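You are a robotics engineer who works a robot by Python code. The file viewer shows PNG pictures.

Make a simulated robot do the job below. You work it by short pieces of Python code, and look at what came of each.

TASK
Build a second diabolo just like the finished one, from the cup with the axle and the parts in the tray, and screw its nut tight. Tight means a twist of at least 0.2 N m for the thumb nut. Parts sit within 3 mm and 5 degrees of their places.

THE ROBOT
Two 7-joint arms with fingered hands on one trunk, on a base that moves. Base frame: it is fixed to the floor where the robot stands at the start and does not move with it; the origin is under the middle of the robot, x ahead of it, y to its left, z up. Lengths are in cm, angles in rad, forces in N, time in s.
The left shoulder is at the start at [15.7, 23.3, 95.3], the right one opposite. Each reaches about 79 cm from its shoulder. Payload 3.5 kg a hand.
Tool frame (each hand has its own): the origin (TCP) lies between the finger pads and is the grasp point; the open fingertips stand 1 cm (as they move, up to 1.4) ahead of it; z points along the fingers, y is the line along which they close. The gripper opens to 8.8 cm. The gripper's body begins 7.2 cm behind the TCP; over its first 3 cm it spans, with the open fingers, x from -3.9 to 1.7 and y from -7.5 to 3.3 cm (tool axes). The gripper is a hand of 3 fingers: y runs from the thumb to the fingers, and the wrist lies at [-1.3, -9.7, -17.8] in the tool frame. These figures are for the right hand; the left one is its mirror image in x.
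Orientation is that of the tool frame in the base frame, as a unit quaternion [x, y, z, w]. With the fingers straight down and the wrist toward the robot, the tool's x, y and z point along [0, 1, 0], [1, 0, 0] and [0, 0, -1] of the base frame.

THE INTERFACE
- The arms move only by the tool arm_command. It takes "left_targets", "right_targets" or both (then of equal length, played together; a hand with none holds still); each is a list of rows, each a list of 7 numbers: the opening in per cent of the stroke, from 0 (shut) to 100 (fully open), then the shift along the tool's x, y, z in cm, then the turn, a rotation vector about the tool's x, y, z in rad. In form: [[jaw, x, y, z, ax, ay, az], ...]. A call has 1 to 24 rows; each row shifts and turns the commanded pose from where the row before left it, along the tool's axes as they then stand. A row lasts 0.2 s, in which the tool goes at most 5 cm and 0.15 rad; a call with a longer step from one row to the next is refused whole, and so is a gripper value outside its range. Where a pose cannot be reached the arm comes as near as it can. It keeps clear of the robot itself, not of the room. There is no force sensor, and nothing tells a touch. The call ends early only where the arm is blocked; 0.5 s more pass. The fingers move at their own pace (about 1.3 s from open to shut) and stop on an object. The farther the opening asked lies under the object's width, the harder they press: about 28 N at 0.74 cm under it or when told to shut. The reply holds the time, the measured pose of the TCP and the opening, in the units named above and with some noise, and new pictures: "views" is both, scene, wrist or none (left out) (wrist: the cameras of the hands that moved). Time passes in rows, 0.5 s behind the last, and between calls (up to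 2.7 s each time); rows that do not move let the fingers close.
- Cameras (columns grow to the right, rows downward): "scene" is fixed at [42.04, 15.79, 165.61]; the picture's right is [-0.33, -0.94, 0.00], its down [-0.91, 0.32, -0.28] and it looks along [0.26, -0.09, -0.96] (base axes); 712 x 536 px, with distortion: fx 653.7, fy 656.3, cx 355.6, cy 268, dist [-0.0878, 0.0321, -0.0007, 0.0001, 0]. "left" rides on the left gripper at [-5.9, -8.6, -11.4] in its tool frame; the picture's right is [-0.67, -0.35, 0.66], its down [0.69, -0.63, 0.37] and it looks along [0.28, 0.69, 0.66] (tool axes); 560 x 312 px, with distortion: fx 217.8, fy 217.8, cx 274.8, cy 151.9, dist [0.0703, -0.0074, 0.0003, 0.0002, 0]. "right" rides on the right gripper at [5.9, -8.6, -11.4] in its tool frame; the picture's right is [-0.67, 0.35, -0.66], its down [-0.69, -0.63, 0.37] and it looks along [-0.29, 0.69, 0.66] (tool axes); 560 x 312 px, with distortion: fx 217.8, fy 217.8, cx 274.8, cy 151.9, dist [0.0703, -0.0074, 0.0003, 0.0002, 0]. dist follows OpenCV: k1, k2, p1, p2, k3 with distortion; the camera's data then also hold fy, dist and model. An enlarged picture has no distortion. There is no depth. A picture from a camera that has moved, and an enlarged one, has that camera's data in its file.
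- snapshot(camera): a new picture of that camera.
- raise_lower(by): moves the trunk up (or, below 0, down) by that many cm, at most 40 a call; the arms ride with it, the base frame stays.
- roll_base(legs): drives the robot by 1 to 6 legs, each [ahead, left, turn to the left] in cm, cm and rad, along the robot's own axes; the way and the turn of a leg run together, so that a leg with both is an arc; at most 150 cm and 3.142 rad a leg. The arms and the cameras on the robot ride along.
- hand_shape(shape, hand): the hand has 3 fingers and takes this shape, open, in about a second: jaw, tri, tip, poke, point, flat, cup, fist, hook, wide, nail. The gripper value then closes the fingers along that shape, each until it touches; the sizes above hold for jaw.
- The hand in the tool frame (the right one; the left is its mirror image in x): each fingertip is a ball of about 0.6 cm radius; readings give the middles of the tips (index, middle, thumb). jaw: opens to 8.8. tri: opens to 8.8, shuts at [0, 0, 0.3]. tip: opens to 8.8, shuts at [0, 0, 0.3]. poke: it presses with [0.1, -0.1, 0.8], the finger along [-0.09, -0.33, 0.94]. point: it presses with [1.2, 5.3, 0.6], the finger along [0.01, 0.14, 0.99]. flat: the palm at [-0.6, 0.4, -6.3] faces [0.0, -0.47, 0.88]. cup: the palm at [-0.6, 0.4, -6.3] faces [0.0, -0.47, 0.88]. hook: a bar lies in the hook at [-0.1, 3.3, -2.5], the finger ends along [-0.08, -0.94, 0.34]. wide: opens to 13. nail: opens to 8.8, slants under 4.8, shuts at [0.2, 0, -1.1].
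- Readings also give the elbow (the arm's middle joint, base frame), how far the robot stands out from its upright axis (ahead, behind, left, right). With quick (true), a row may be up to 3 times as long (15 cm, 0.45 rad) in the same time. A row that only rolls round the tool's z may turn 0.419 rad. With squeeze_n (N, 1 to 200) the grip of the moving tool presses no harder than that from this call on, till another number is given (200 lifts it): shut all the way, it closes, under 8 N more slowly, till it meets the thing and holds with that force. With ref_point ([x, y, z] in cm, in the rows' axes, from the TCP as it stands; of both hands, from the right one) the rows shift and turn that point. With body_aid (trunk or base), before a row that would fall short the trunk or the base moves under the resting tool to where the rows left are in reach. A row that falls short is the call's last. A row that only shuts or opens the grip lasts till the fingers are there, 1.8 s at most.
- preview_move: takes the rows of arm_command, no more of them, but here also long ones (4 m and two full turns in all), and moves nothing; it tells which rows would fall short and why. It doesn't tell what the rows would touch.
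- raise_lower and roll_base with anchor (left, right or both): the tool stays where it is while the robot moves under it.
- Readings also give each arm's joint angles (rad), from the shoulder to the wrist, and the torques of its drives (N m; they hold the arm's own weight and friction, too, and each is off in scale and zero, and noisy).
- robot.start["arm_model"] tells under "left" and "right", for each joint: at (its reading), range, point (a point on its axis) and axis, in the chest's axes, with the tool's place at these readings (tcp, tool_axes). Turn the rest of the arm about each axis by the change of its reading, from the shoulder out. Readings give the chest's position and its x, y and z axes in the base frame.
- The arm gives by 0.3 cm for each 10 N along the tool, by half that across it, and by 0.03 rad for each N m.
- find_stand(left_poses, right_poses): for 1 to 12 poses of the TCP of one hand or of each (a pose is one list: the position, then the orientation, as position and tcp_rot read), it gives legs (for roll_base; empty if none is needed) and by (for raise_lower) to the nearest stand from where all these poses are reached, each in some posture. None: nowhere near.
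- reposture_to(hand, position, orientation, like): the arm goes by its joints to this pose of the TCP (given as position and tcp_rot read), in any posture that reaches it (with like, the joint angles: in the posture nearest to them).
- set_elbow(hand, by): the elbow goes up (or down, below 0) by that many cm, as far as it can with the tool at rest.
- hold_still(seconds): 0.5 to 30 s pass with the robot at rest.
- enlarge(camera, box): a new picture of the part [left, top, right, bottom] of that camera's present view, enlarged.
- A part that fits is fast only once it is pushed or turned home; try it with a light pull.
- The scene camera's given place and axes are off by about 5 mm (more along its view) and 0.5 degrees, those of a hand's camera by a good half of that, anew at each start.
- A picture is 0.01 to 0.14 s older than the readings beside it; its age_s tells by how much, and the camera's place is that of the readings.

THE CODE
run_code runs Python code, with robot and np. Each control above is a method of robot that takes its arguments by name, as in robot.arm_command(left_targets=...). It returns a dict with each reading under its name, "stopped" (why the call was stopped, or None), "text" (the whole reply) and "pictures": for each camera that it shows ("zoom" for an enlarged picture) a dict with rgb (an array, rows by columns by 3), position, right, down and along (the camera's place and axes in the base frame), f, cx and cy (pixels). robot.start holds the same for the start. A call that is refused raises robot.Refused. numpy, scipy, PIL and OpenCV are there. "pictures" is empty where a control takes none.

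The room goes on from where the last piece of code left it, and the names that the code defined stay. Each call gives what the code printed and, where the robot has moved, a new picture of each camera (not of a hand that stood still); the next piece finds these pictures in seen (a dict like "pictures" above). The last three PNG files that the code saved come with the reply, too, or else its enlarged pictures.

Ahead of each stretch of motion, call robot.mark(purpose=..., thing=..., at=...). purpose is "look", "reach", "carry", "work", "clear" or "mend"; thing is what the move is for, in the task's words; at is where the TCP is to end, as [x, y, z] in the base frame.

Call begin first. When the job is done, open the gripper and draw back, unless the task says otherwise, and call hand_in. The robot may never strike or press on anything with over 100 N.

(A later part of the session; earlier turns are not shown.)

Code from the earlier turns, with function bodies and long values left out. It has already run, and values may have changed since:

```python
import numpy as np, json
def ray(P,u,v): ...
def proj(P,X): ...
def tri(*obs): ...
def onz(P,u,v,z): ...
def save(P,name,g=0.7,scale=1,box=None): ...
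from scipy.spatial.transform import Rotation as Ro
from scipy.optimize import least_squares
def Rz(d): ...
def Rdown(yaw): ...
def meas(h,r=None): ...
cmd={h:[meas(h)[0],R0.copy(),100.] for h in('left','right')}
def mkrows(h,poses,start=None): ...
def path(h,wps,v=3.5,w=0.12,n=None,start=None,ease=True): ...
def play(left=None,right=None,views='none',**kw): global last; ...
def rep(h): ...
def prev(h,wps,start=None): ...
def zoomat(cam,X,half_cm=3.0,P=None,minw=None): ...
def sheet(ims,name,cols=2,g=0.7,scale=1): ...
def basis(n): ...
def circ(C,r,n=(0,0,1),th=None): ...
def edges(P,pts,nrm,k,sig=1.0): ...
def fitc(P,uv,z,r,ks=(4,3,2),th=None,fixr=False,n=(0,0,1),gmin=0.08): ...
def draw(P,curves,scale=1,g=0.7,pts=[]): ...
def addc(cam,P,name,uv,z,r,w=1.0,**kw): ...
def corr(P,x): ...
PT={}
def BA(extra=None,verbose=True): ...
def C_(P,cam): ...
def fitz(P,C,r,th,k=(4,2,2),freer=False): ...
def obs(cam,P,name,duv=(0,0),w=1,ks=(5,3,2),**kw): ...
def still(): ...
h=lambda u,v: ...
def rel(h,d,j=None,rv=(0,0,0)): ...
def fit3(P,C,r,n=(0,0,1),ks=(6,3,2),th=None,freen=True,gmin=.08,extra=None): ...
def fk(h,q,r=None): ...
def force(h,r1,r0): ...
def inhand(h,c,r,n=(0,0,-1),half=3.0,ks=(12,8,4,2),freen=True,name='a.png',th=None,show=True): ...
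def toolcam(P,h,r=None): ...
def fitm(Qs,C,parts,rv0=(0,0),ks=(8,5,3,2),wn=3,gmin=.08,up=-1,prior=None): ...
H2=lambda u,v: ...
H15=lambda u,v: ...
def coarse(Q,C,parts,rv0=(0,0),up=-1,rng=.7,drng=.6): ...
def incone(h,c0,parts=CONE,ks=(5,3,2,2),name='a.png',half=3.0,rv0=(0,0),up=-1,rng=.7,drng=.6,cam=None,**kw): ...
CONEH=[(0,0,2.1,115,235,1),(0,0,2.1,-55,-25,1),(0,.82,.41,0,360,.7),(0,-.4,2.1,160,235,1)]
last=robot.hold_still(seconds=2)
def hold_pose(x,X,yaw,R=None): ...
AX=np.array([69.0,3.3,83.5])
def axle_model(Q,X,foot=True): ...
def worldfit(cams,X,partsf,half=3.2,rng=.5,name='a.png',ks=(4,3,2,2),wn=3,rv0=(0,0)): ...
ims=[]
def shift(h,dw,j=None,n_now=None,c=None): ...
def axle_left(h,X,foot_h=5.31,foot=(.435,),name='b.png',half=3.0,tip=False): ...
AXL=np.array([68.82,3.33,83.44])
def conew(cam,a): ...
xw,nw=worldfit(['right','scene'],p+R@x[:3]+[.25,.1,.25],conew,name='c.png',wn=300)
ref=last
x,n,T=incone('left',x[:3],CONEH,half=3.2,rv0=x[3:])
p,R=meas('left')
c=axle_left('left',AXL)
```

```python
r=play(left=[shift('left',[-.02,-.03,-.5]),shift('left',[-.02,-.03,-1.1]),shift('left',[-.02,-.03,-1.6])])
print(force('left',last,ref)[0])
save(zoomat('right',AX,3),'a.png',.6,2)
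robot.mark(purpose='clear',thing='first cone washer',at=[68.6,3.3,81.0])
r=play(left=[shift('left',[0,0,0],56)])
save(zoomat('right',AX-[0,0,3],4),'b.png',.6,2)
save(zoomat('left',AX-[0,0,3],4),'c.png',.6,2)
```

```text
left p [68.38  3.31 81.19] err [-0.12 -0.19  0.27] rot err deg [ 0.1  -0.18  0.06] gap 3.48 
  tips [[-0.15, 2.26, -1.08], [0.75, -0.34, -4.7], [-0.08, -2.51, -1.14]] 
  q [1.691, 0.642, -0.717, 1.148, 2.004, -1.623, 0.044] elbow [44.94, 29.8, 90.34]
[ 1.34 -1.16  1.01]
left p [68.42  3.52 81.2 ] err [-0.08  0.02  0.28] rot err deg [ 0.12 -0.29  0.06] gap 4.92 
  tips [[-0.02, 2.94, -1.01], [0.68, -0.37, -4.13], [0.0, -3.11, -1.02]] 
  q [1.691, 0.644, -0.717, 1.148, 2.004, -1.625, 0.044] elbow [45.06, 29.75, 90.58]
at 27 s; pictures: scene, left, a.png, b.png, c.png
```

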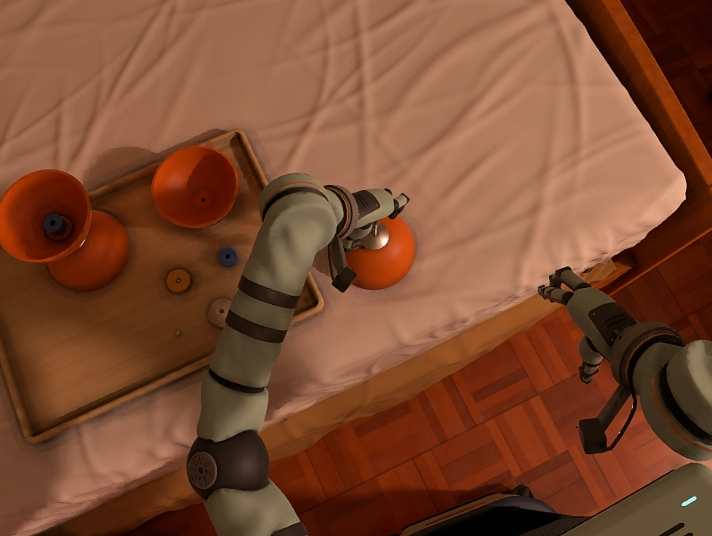

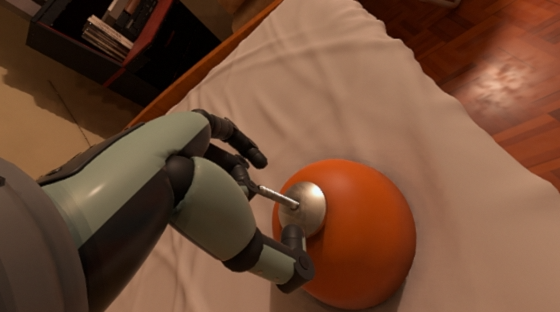

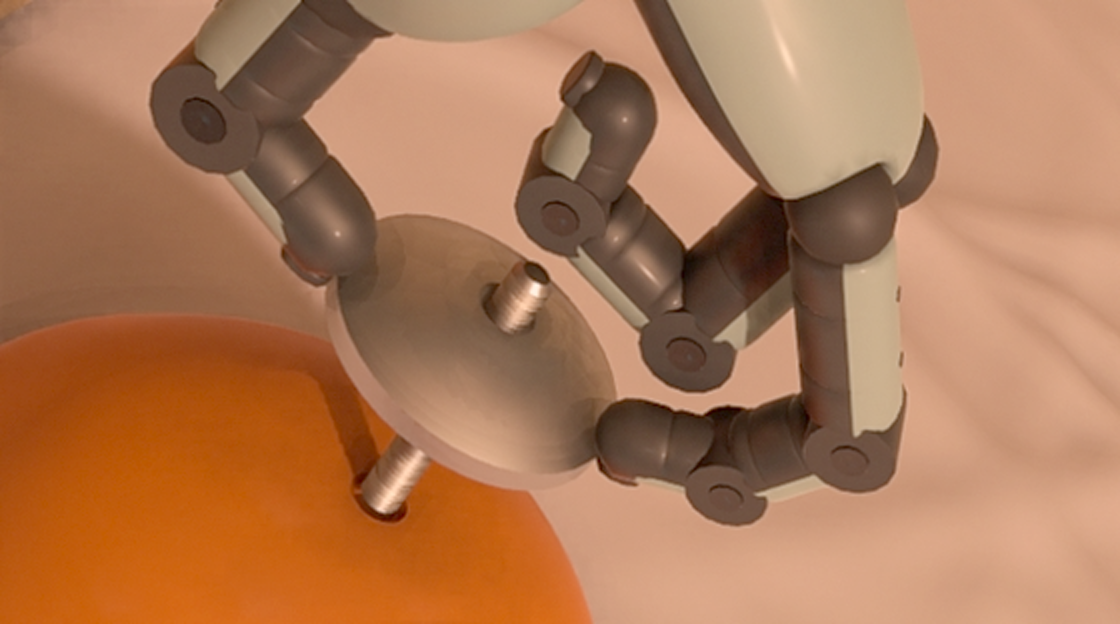

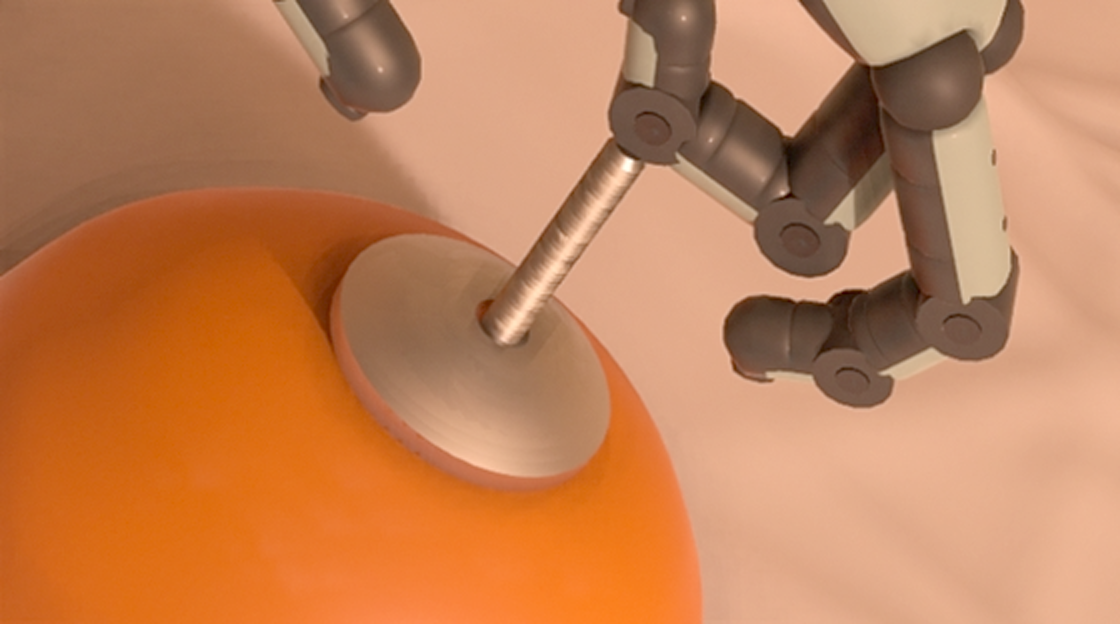

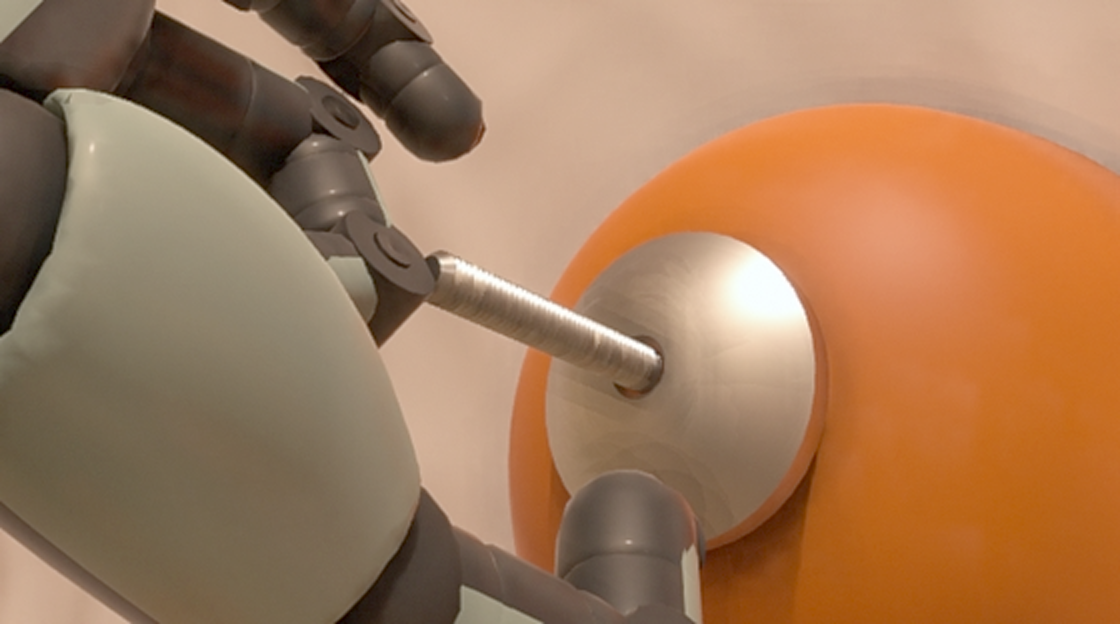

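```python
p0,R0c,_=cmd['left']
robot.mark(purpose='reach',thing='spacer',at=[67.6,20.0,74.0])
wps=[(p0+[0,0,4.5],Rdown(-70),56),([68.2,9,86],Rdown(-70),56),([67.6,17,82],Rdown(-70),56),([67.5,19.9,78.3],Rdown(-70),56)]
r=robot.preview_move(left_targets=mkrows('left',wps+[([67.5,19.9,74],Rdown(-70),56)]));print(r['text'])
r=play(left=path('left',wps,v=3.0))
last=robot.hand_shape(shape='jaw',hand='left');cmd['left'][2]=100;rep('left')
def cylw(r,hh,hole=.42):
    return lambda cam,a:[(0,r,0,360,1),(0,hole,0,360,.7),(-hh,r,a-60,a+60,1)]
xs,_=worldfit(['left'],PT['spacer'][0]-[.2,.1,.1],cylw(.8,1.2),half=2,wn=1e4,rng=.6)
p,R=meas('left');print('tool',R.T@(xs[:3]-p))
```

```text
every row is in reach
left fingertips at the last pose, as now bent (base frame): [[68.5, 16.9, 75.1], [68.0, 20.4, 78.2], [66.4, 22.7, 75.1]]
left p [67.39 19.87 78.38] err [-0.11 -0.03  0.08] rot err deg [-0.09 -0.13  0.04] gap 4.92 
  tips [[-0.02, 2.94, -1.01], [0.82, -0.29, -4.03], [0.0, -3.11, -1.02]] 
  q [1.428, 0.969, -0.56, 1.328, 2.119, -1.669, -0.171] elbow [39.53, 40.45, 88.1]
left p [67.39 19.86 78.39] err [-0.11 -0.04  0.09] rot err deg [-0.09 -0.13  0.04] gap 8.04 
  tips [[-0.5, 4.71, 0.27], [0.87, 4.34, 0.44], [-0.09, -5.01, 0.19]] 
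  q [1.429, 0.969, -0.56, 1.328, 2.119, -1.669, -0.171] elbow [39.53, 40.45, 88.1]
coarse [67.54 19.97 74.06] 0
centre [67.45 20.   74.19] tilt deg about x,y [ 0. -0.] res 0.01 inl 201 / 225 sd [0.01 0.   0.01] [0. 0.]
tool [ 0.1  -0.12  4.2 ]
at 30 s; pictures: scene, left, a.png
```

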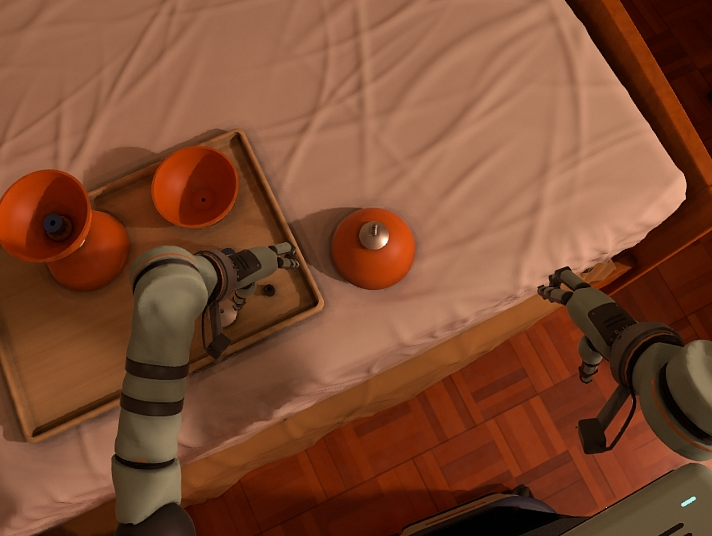

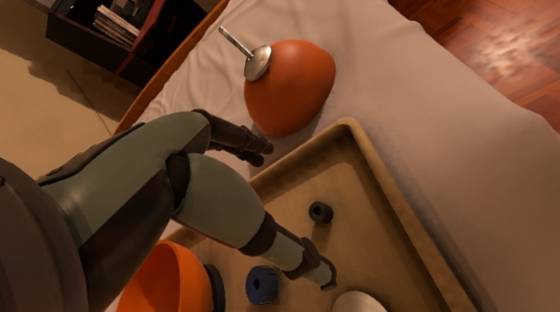

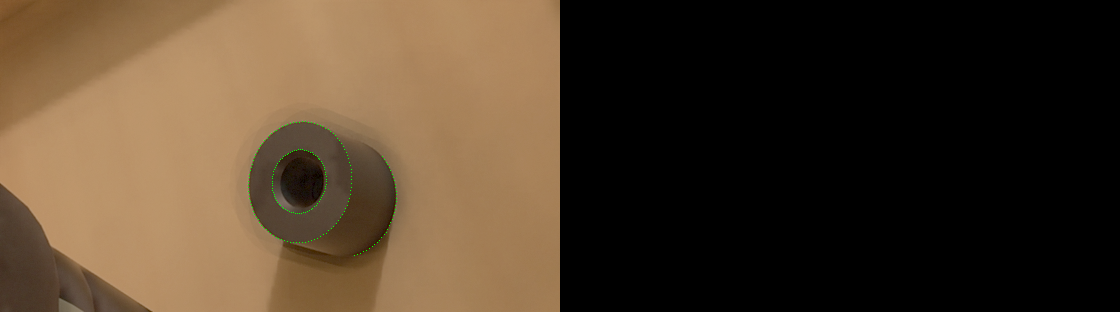

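```python
ref=last
r=play(left=path('left',[rel('left',[-.2,-.2,2.2],36),rel('left',[-.2,-.2,4.45],36)],v=1.3,n=6))
print(force('left',last,ref)[0])
SPC=[(0,0,.8,0,360,1),(0,0,.42,0,360,.7)]
x,n,T=incone('left',[.3,.08,-.25],SPC,half=2.5,wn=1e4,drng=.2)
```

```text
left p [67.   19.84 74.01] err [-0.24 -0.18  0.16] rot err deg [-0.09 -0.13  0.04] gap 3.13 
  tips [[-0.56, 2.12, 0.44], [0.9, 2.18, 0.34], [-0.05, -2.28, 0.23]] 
  q [1.335, 0.941, -0.553, 1.347, 2.044, -1.59, -0.236] elbow [38.72, 40.45, 85.86]
[ 0.29 -0.05  0.02]
centre [ 0.57  0.11 -0.28] tilt deg about x,y [ 0. -0.] res 0.17 inl 165 / 193 sd [0.01 0.01 0.02] [0. 0.]
  world [67.57 19.93 74.29]
at 32 s; pictures: scene, left, a.png
```

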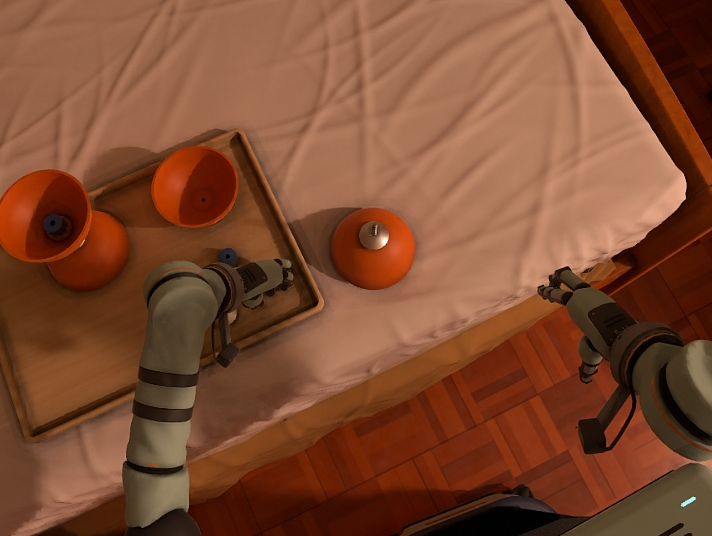

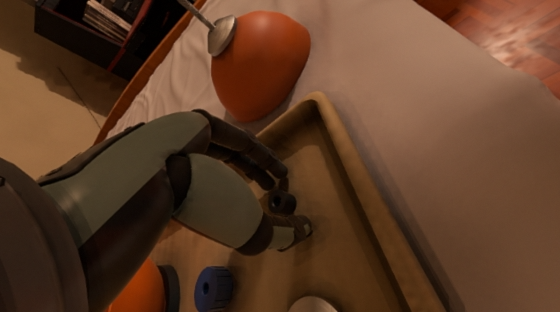

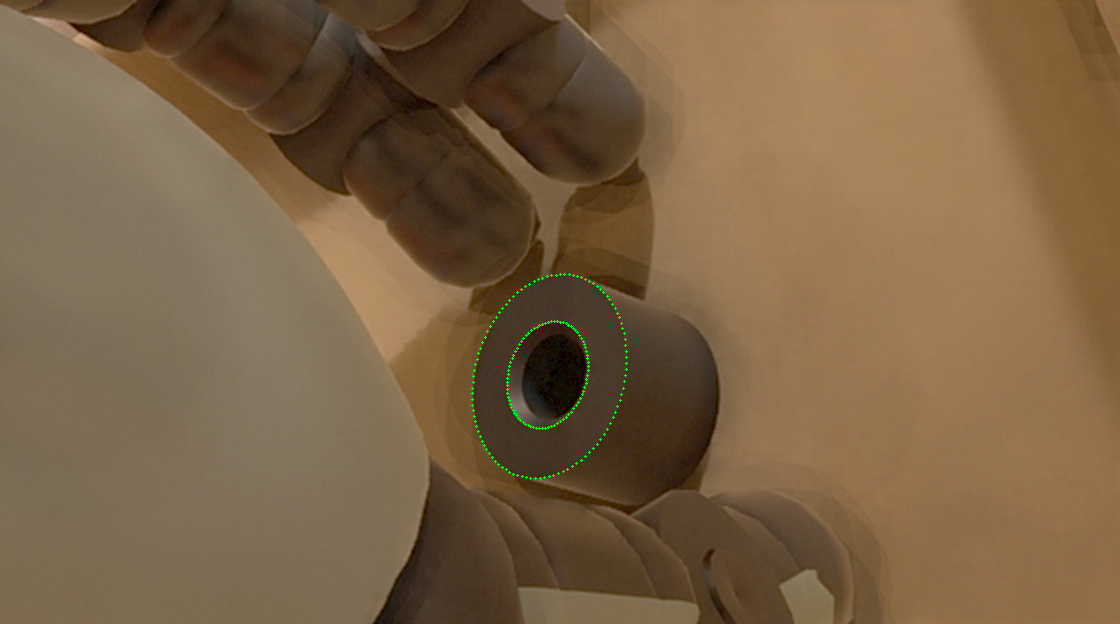

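```python
for t in [(574,113),(462,213),(785,585)]: print([onz(T,*H2(*t),z) for z in(0,.2)])
r=play(left=[rel('left',[.22,0,0]),rel('left',[.22,0,0],0)],squeeze_n=10)
print(force('left',last,ref)[0])
robot.mark(purpose='carry',thing='spacer',at=[68.6,3.3,86.0])
r=play(left=[rel('left',[0,0,-.5]),rel('left',[0,0,-1.3]),rel('left',[0,0,-2.2])])
save(zoomat('left',meas('left')[0],2.5),'a.png',.5,2);save(zoomat('right',meas('left')[0],2.5),'b.png',.5,2)
```

```text
[array([-0.56,  2.13,  0.  ]), array([-0.47,  2.31,  0.2 ])]
[array([0.85, 2.21, 0.  ]), array([0.97, 2.39, 0.2 ])]
[array([-0.32, -2.36,  0.  ]), array([-0.22, -2.26,  0.2 ])]
left p [67.11 19.91 74.06] err [-0.34 -0.18  0.21] rot err deg [-0.09 -0.13  0.04] gap 0.85 
  tips [[-0.41, 0.57, 0.26], [0.99, 0.91, 0.25], [-0.12, -1.06, 0.22]] 
  q [1.342, 0.937, -0.553, 1.332, 2.046, -1.593, -0.243] elbow [38.62, 40.05, 86.09]
[-1.41 -1.65  0.34]
left p [67.45 19.98 75.96] err [-0.   -0.11 -0.09] rot err deg [0.   0.   0.04] gap 0.73 
  tips [[-0.44, 0.44, 0.34], [0.99, 0.91, 0.25], [-0.01, -1.08, 0.18]] 
  q [1.384, 0.951, -0.557, 1.325, 2.08, -1.63, -0.213] elbow [39.32, 40.38, 87.16]
at 35 s; pictures: scene, left, a.png, b.png
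```

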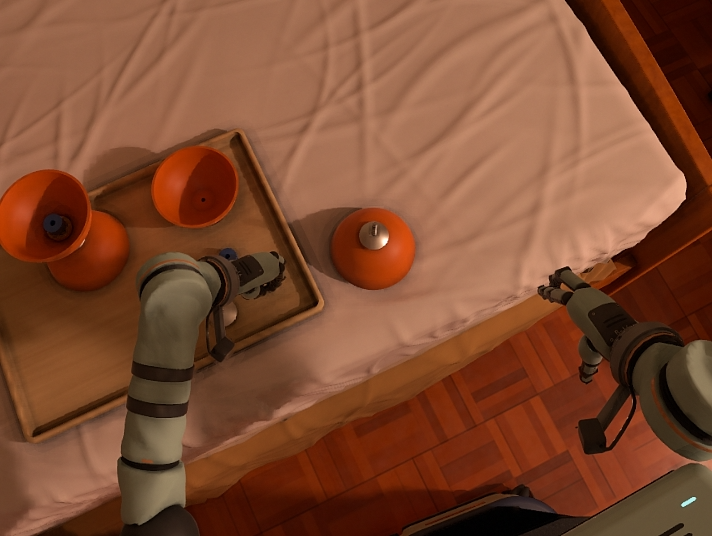

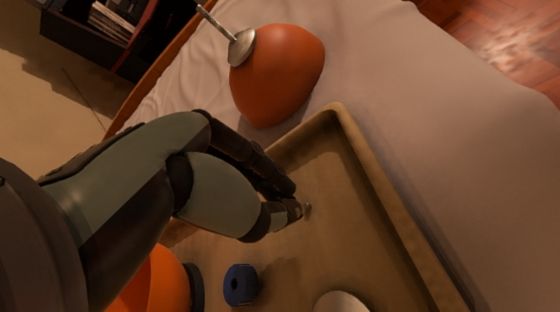

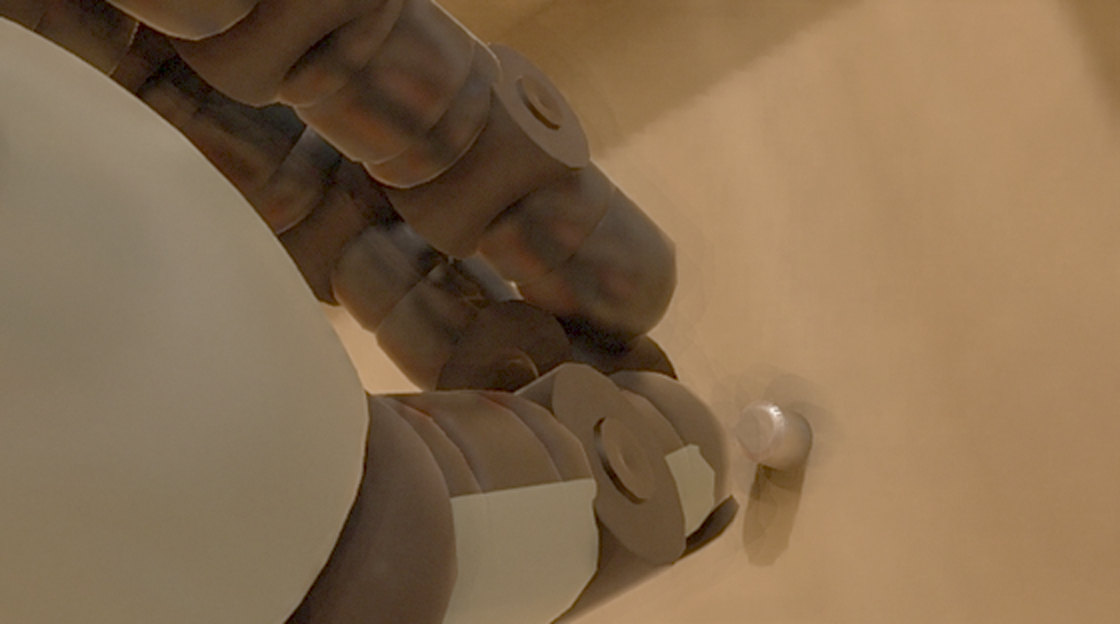

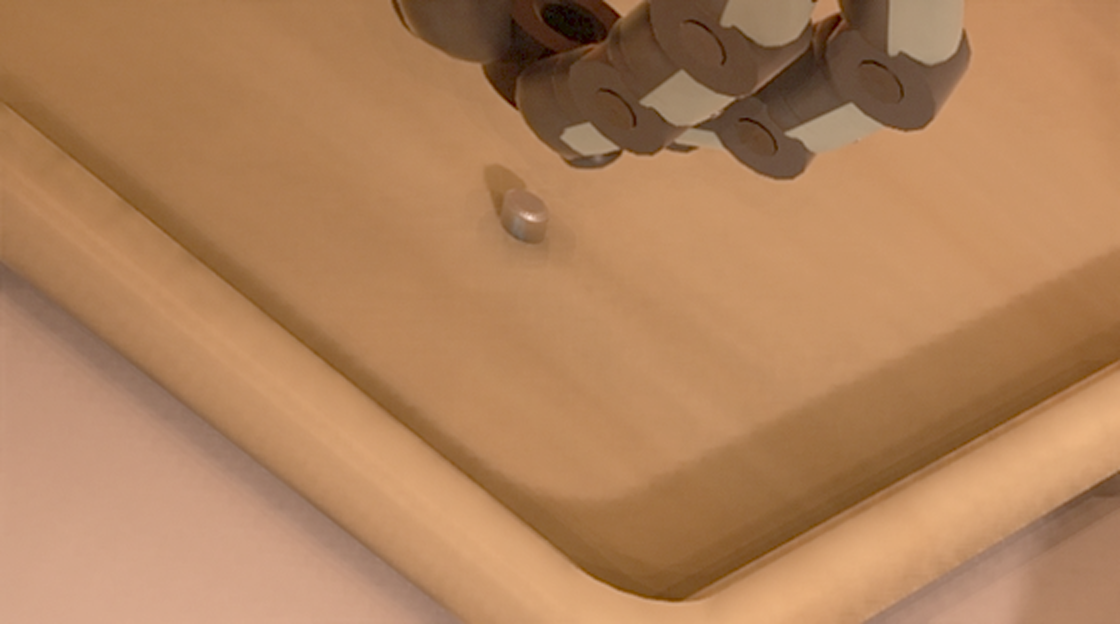

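```python
pp=AXL+[0,0,2.6]-Rdown(-70)@[.4,0,0]
r=play(left=path('left',[([67.7,17,82],Rdown(-70),0),([68.1,9,86.3],Rdown(-70),0),(pp,Rdown(-70),0)],v=3.0))
p,R=meas('left')
ZZ={c:C_(zoomat(c,p-[0,0,1.5],2.6),c) for c in('left','right','scene')}
save(ZZ['left'],'a.png',.5,2);save(ZZ['right'],'b.png',.5,2);save(ZZ['scene'],'c.png',.5,2)
```

```text
left p [68.3   3.05 86.2 ] err [-0.14 -0.14  0.16] rot err deg [0.   0.   0.04] gap 0.73 
  tips [[-0.48, 0.34, 0.2], [0.86, 0.97, 0.31], [0.04, -0.95, 0.21]] 
  q [1.78, 0.67, -0.723, 1.185, 2.014, -1.67, 0.113] elbow [45.08, 29.37, 93.42]
at 37 s; pictures: scene, left, a.png, b.png, c.png
```

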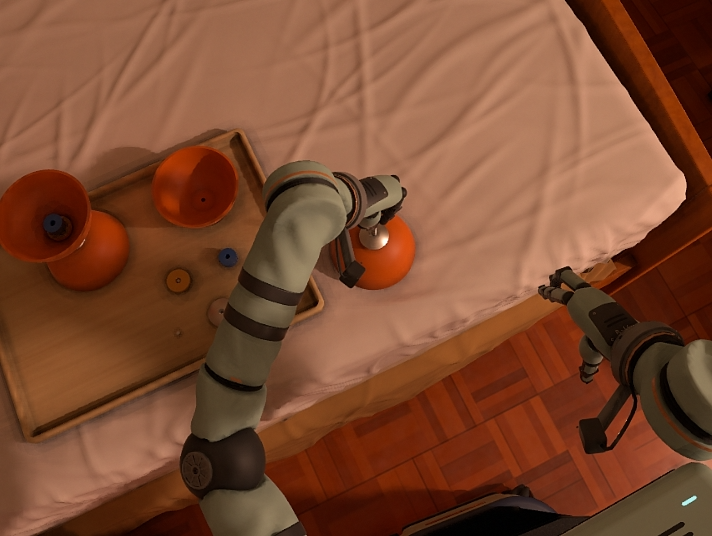

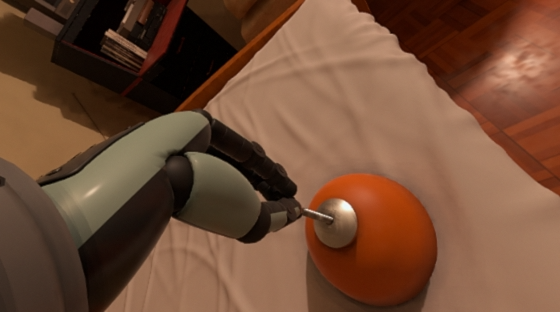

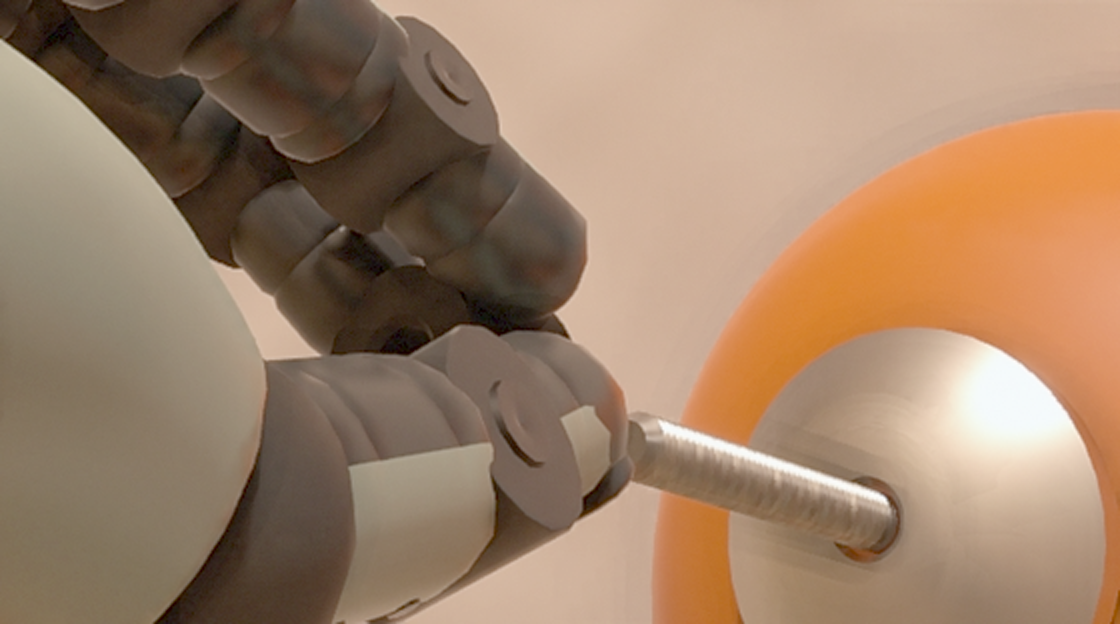

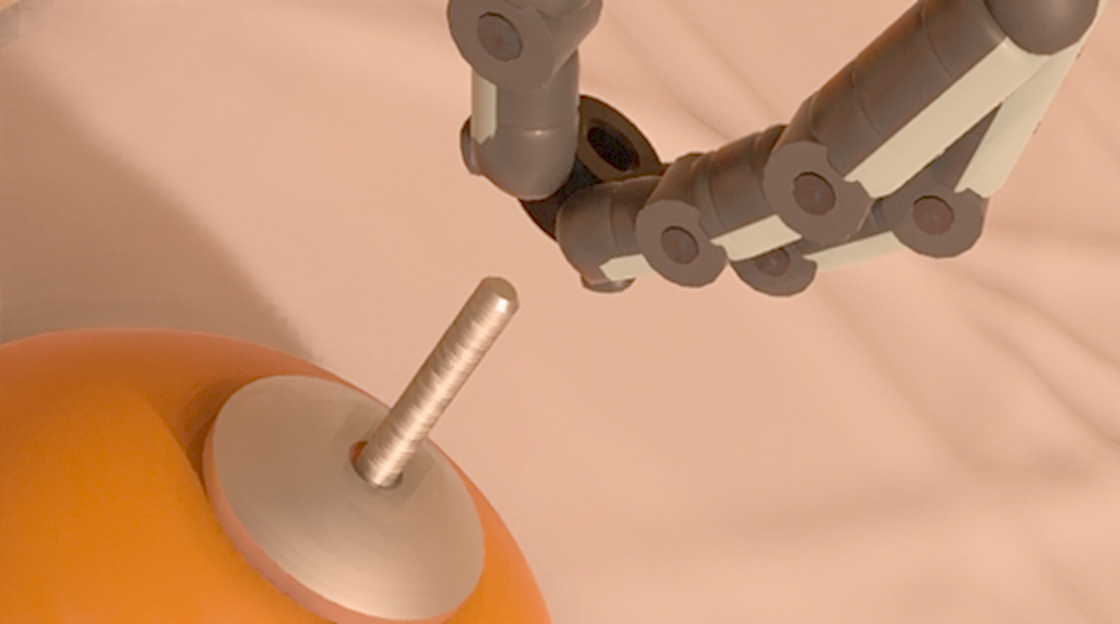

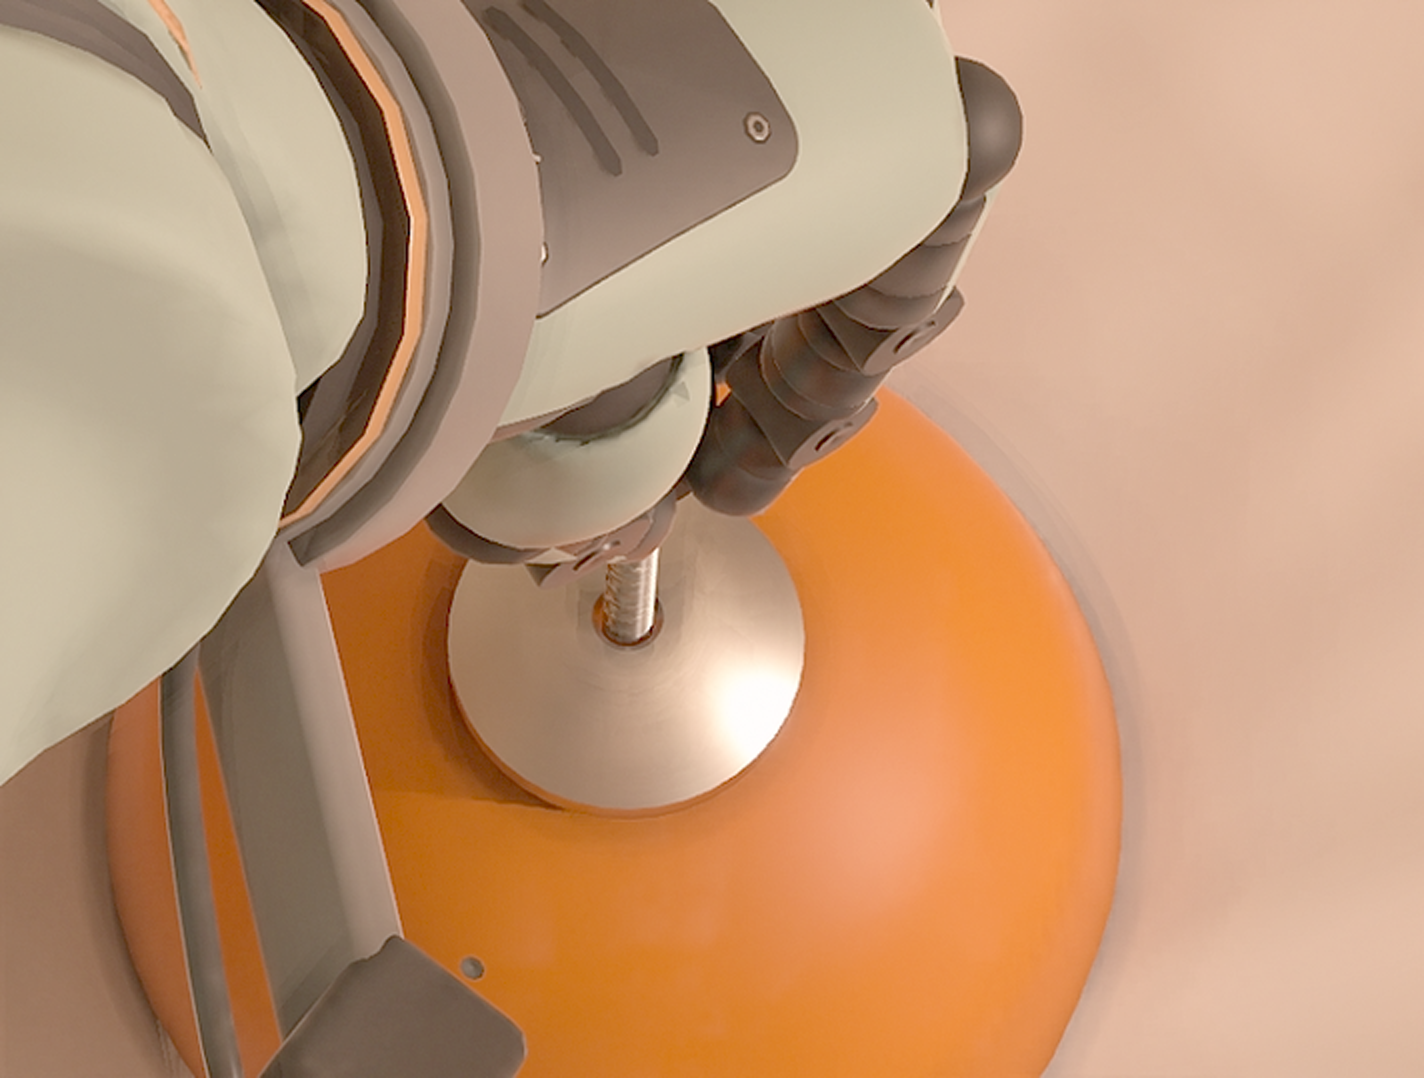

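```python
def conefull(cam,a): return [(0,2.1,a-120,a+120,1),(.82,.41,a-110,a+110,.7)]
xl,_=worldfit(['left'],AXL-[0,0,4.9],conefull,half=3,wn=1e4,name='c.png')
xr,_=worldfit(['right','scene'],np.array([69.13,3.39,78.7]),conefull,half=3,wn=1e4,name='c.png')
OFF=xl[:3]-xr[:3];print('offset left-world',OFF)
def shiftcam(Q,d): Q=dict(Q);Q['position']=Q['position']+d;return Q
TL=toolcam(C_(zoomat('left',p+R@[.5,0,0],1.0),'left'),'left')
TR=toolcam(shiftcam(C_(zoomat('right',p+R@[.5,0,0]-OFF,1.0),'right'),OFF),'left')
save(TL,'a.png',.35,2);save(TR,'b.png',.35,4,box=[140,60,420,260])
```

```text
coarse [68.8   3.4  78.46] 0
centre [68.77  3.42 78.54] tilt deg about x,y [-0.  0.] res 0.17 inl 171 / 177 sd [0.   0.   0.01] [0. 0.]
coarse [69.    3.45 78.8 ] [0.05, 0.05]
centre [69.01  3.47 78.81] tilt deg about x,y [0. 0.] res 0.5 inl 204 / 352 sd [0.   0.   0.01] [0. 0.]
offset left-world [-0.24 -0.04 -0.27]
at 37 s; pictures: c.png, a.png, b.png
```

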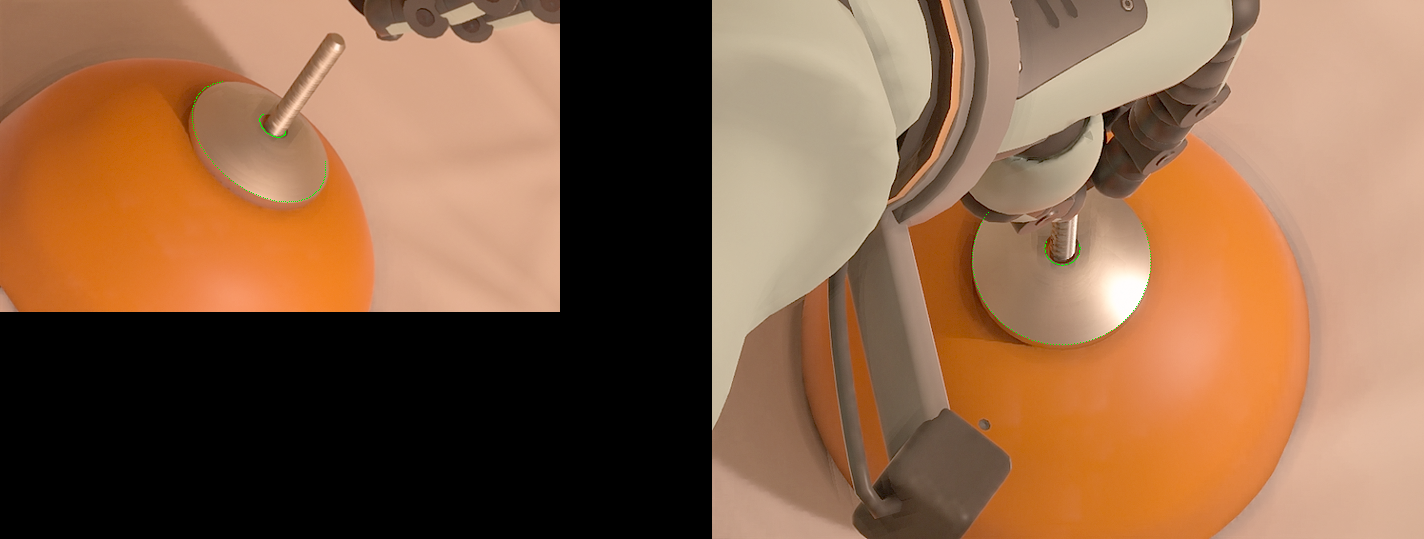

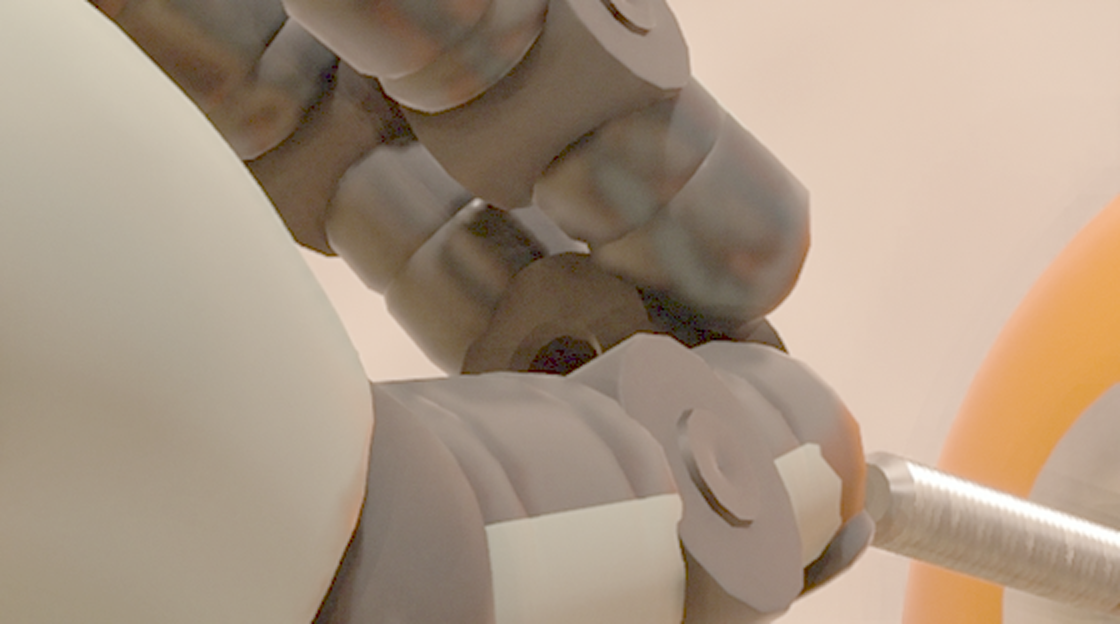

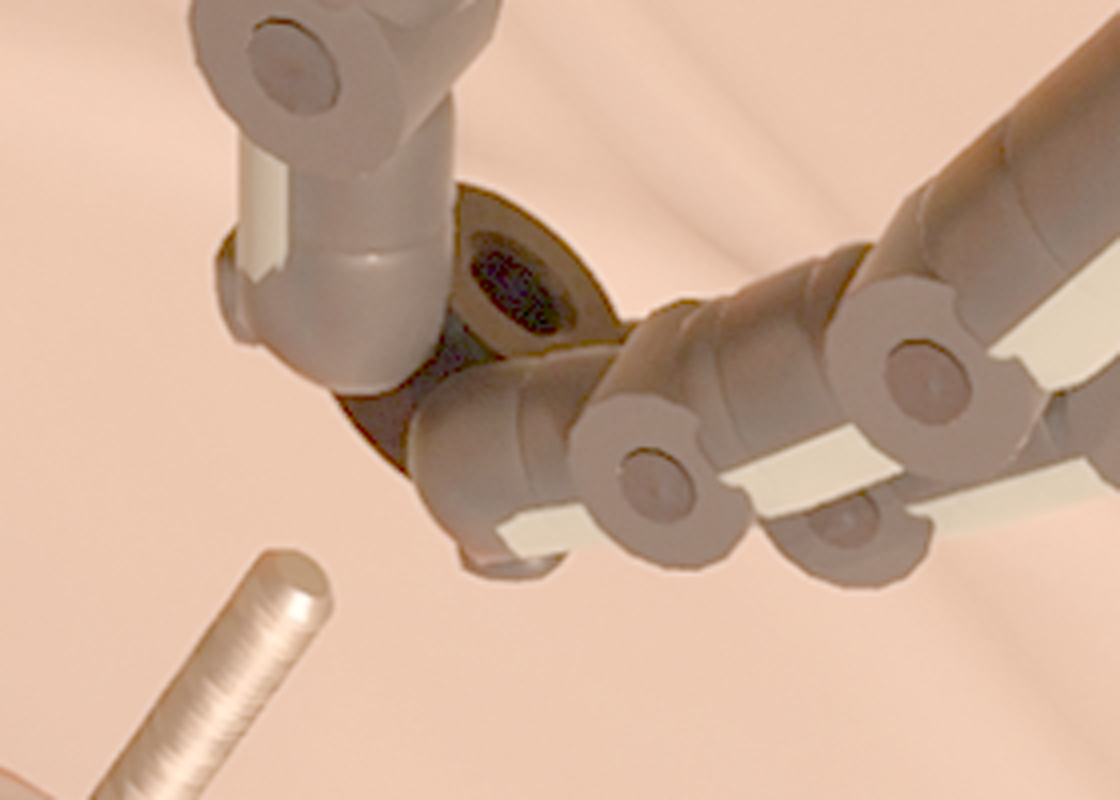

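```python
def fitpts(items,x0,up=-1,wn=1):
    """items: (Q,h,r,[uv...])"""
    th=np.linspace(0,2*np.pi,720,endpoint=False)
    def cur(x,hh,r): return x[:3]+np.c_[r*np.cos(th),r*np.sin(th),np.full(len(th),up*hh)]@Ro.from_rotvec([x[3],x[4],0]).as_matrix().T
    def f(x):
        o=[]
        for Q,hh,r,U in items:
            c=proj(Q,cur(x,hh,r));t=np.roll(c,-1,0)-np.roll(c,1,0);t/=np.linalg.norm(t,axis=1)[:,None]
            for u in np.array(U):
                i=((c-u)**2).sum(1).argmin();d=c[i]-u;o.append(d[0]*t[i,1]-d[1]*t[i,0])
        return np.r_[o,x[3:]*wn]
    s=least_squares(f,x0,loss='soft_l1',f_scale=.6);x=s.x;sd=np.sqrt(np.diag(np.linalg.pinv(s.jac.T@s.jac)))*.6
    print('centre',x[:3],'tilt',np.degrees(x[3:]),'res',np.abs(s.fun).mean().round(2),'sd',sd[:3],np.degrees(sd[3:]))
    return x,Ro.from_rotvec([x[3],x[4],0]).as_matrix()@[0,0,up],cur
def tie(Q,uv,X):
    o,d=ray(Q,*uv);e=(X-o)-d*((X-o)@d);print('tie',e);return shiftcam(Q,e)
AXL=xl[:3]+[0,0,4.9];axt=R.T@(AXL-p);print('axle in tool',axt,proj(TL,axt)*2)
H4=lambda u,v:((u+.5)/4-.5+140,(v+.5)/4-.5+60)
TR2=tie(TR,H4(298,574),axt)
items=[(TL,0,.8,[H2(*a) for a in[(464,370),(470,345),(487,312),(505,285),(525,265),(548,255),(575,252),(640,292),(652,322)]]),
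(TL,0,.42,[H2(*a) for a in[(512,368),(520,350),(535,340),(560,335),(585,338),(597,350)]]),
(TL,-1.2,.8,[H2(*a) for a in[(768,322),(780,338),(786,352)]]),
(TR2,0,.8,[H4(*a) for a in[(462,184),(500,194),(540,216),(575,250),(600,288),(613,320),(452,305),(475,335),(500,357)]]),
(TR2,0,.42,[H4(*a) for a in[(472,240),(490,229),(530,245),(565,285),(578,318),(560,338),(520,330),(485,295),(472,265)]]),
(TR2,-1.2,.8,[H4(*a) for a in[(333,398),(355,425),(380,451),(407,473)]])]
c0,e=tri((TL,*H2(556,388)),(TR2,*H4(523,283)));print(c0,e)
x,n,cur=fitpts(items,np.r_[c0,0,0])
cs=[cur(x,0,.8)[::10],cur(x,0,.42)[::15],cur(x,-1.2,.8)[::10]]
save(draw(TL,cs,2,.35),'a.png',1);save(draw(TR2,cs,4,.35),'b.png',1,box=[560,240,1680,1040])
```

```text
axle in tool [ 0.57 -0.19  2.76] [865.27 494.12]
tie [-0.01 -0.04  0.01]
[ 0.56 -0.14 -0.26] [0.04, 0.04]
centre [ 0.61 -0.15 -0.23] tilt [ 3.94 -4.08] res 1.32 sd [0.01 0.01 0.01] [0.81 0.43]
at 37 s; pictures: a.png, b.png
```

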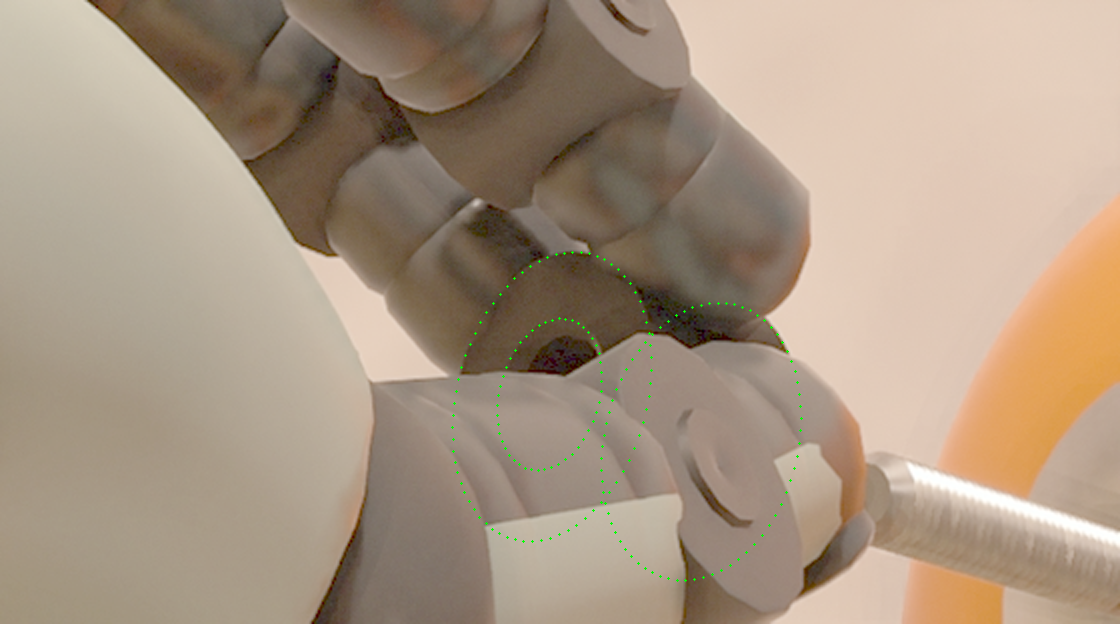

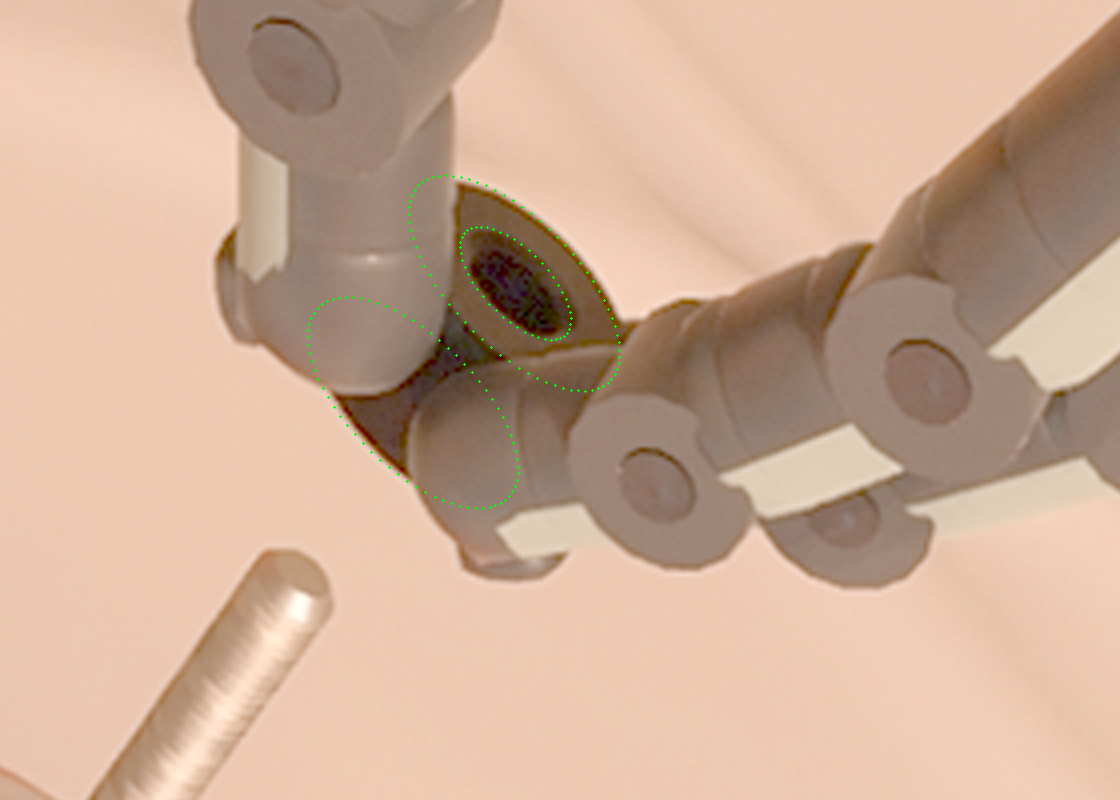

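```python
def arcs(Q,x,hh,r,U,up=-1):
    th=np.arange(0,360,2.);c=proj(Q,x[:3]+np.c_[r*np.cos(np.radians(th)),r*np.sin(np.radians(th)),np.full(len(th),up*hh)]@Ro.from_rotvec([x[3],x[4],0]).as_matrix().T)
    return [th[((c-u)**2).sum(1).argmin()] for u in np.array(U)]
for it in items: print(arcs(it[0],x,*it[1:]))
x2,n2,cur=fitpts([items[0],items[2],items[3],items[5]],x)
```

```text
[np.float64(50.0), np.float64(60.0), np.float64(76.0), np.float64(90.0), np.float64(102.0), np.float64(116.0), np.float64(132.0), np.float64(176.0), np.float64(190.0)]
[np.float64(60.0), np.float64(78.0), np.float64(94.0), np.float64(128.0), np.float64(168.0), np.float64(184.0)]
[np.float64(162.0), np.float64(172.0), np.float64(180.0)]
[np.float64(316.0), np.float64(338.0), np.float64(358.0), np.float64(20.0), np.float64(40.0), np.float64(56.0), np.float64(204.0), np.float64(188.0), np.float64(174.0)]
[np.float64(274.0), np.float64(320.0), np.float64(358.0), np.float64(40.0), np.float64(74.0), np.float64(114.0), np.float64(162.0), np.float64(202.0), np.float64(232.0)]
[np.float64(218.0), np.float64(204.0), np.float64(188.0), np.float64(172.0)]
centre [ 0.57 -0.17 -0.26] tilt [ 4.12 -3.1 ] res 0.76 sd [0.01 0.02 0.02] [1.31 0.34]
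at 37 s; pictures: none, as the robot has not moved
```

```python
SP2=[(0,0,.8,52,130,1),(0,0,.8,172,188,1),(0,0,.42,60,180,.7),(0,-1.2,.8,163,178,1),(1,0,.8,-42,54,1),(1,0,.8,176,202,.7),(1,0,.42,0,360,.5),(1,-1.2,.8,174,216,1)]
x,n,cv_=fitm([TL,TR2],x2[:3],SP2,rv0=x2[3:],ks=(3,2,2),wn=1,gmin=.04)
save(draw(TL,cv_[0],2,.35),'a.png',1);save(draw(TR2,cv_[1],4,.35),'b.png',1,box=[560,240,1680,1040])
bot=x[:3]-1.2*n;print('bottom',bot,'world offset',R@(bot-axt),R@n)
```

```text
centre [ 0.59 -0.17 -0.25] tilt deg about x,y [ 1.24 -3.9 ] res 0.33 inl 140 / 197 sd [0.   0.01 0.01] [0.53 0.18]
bottom [ 0.51 -0.2   0.95] world offset [-0.06 -0.01  1.81] [0.07 0.   1.  ]
at 37 s; pictures: a.png, b.png
```

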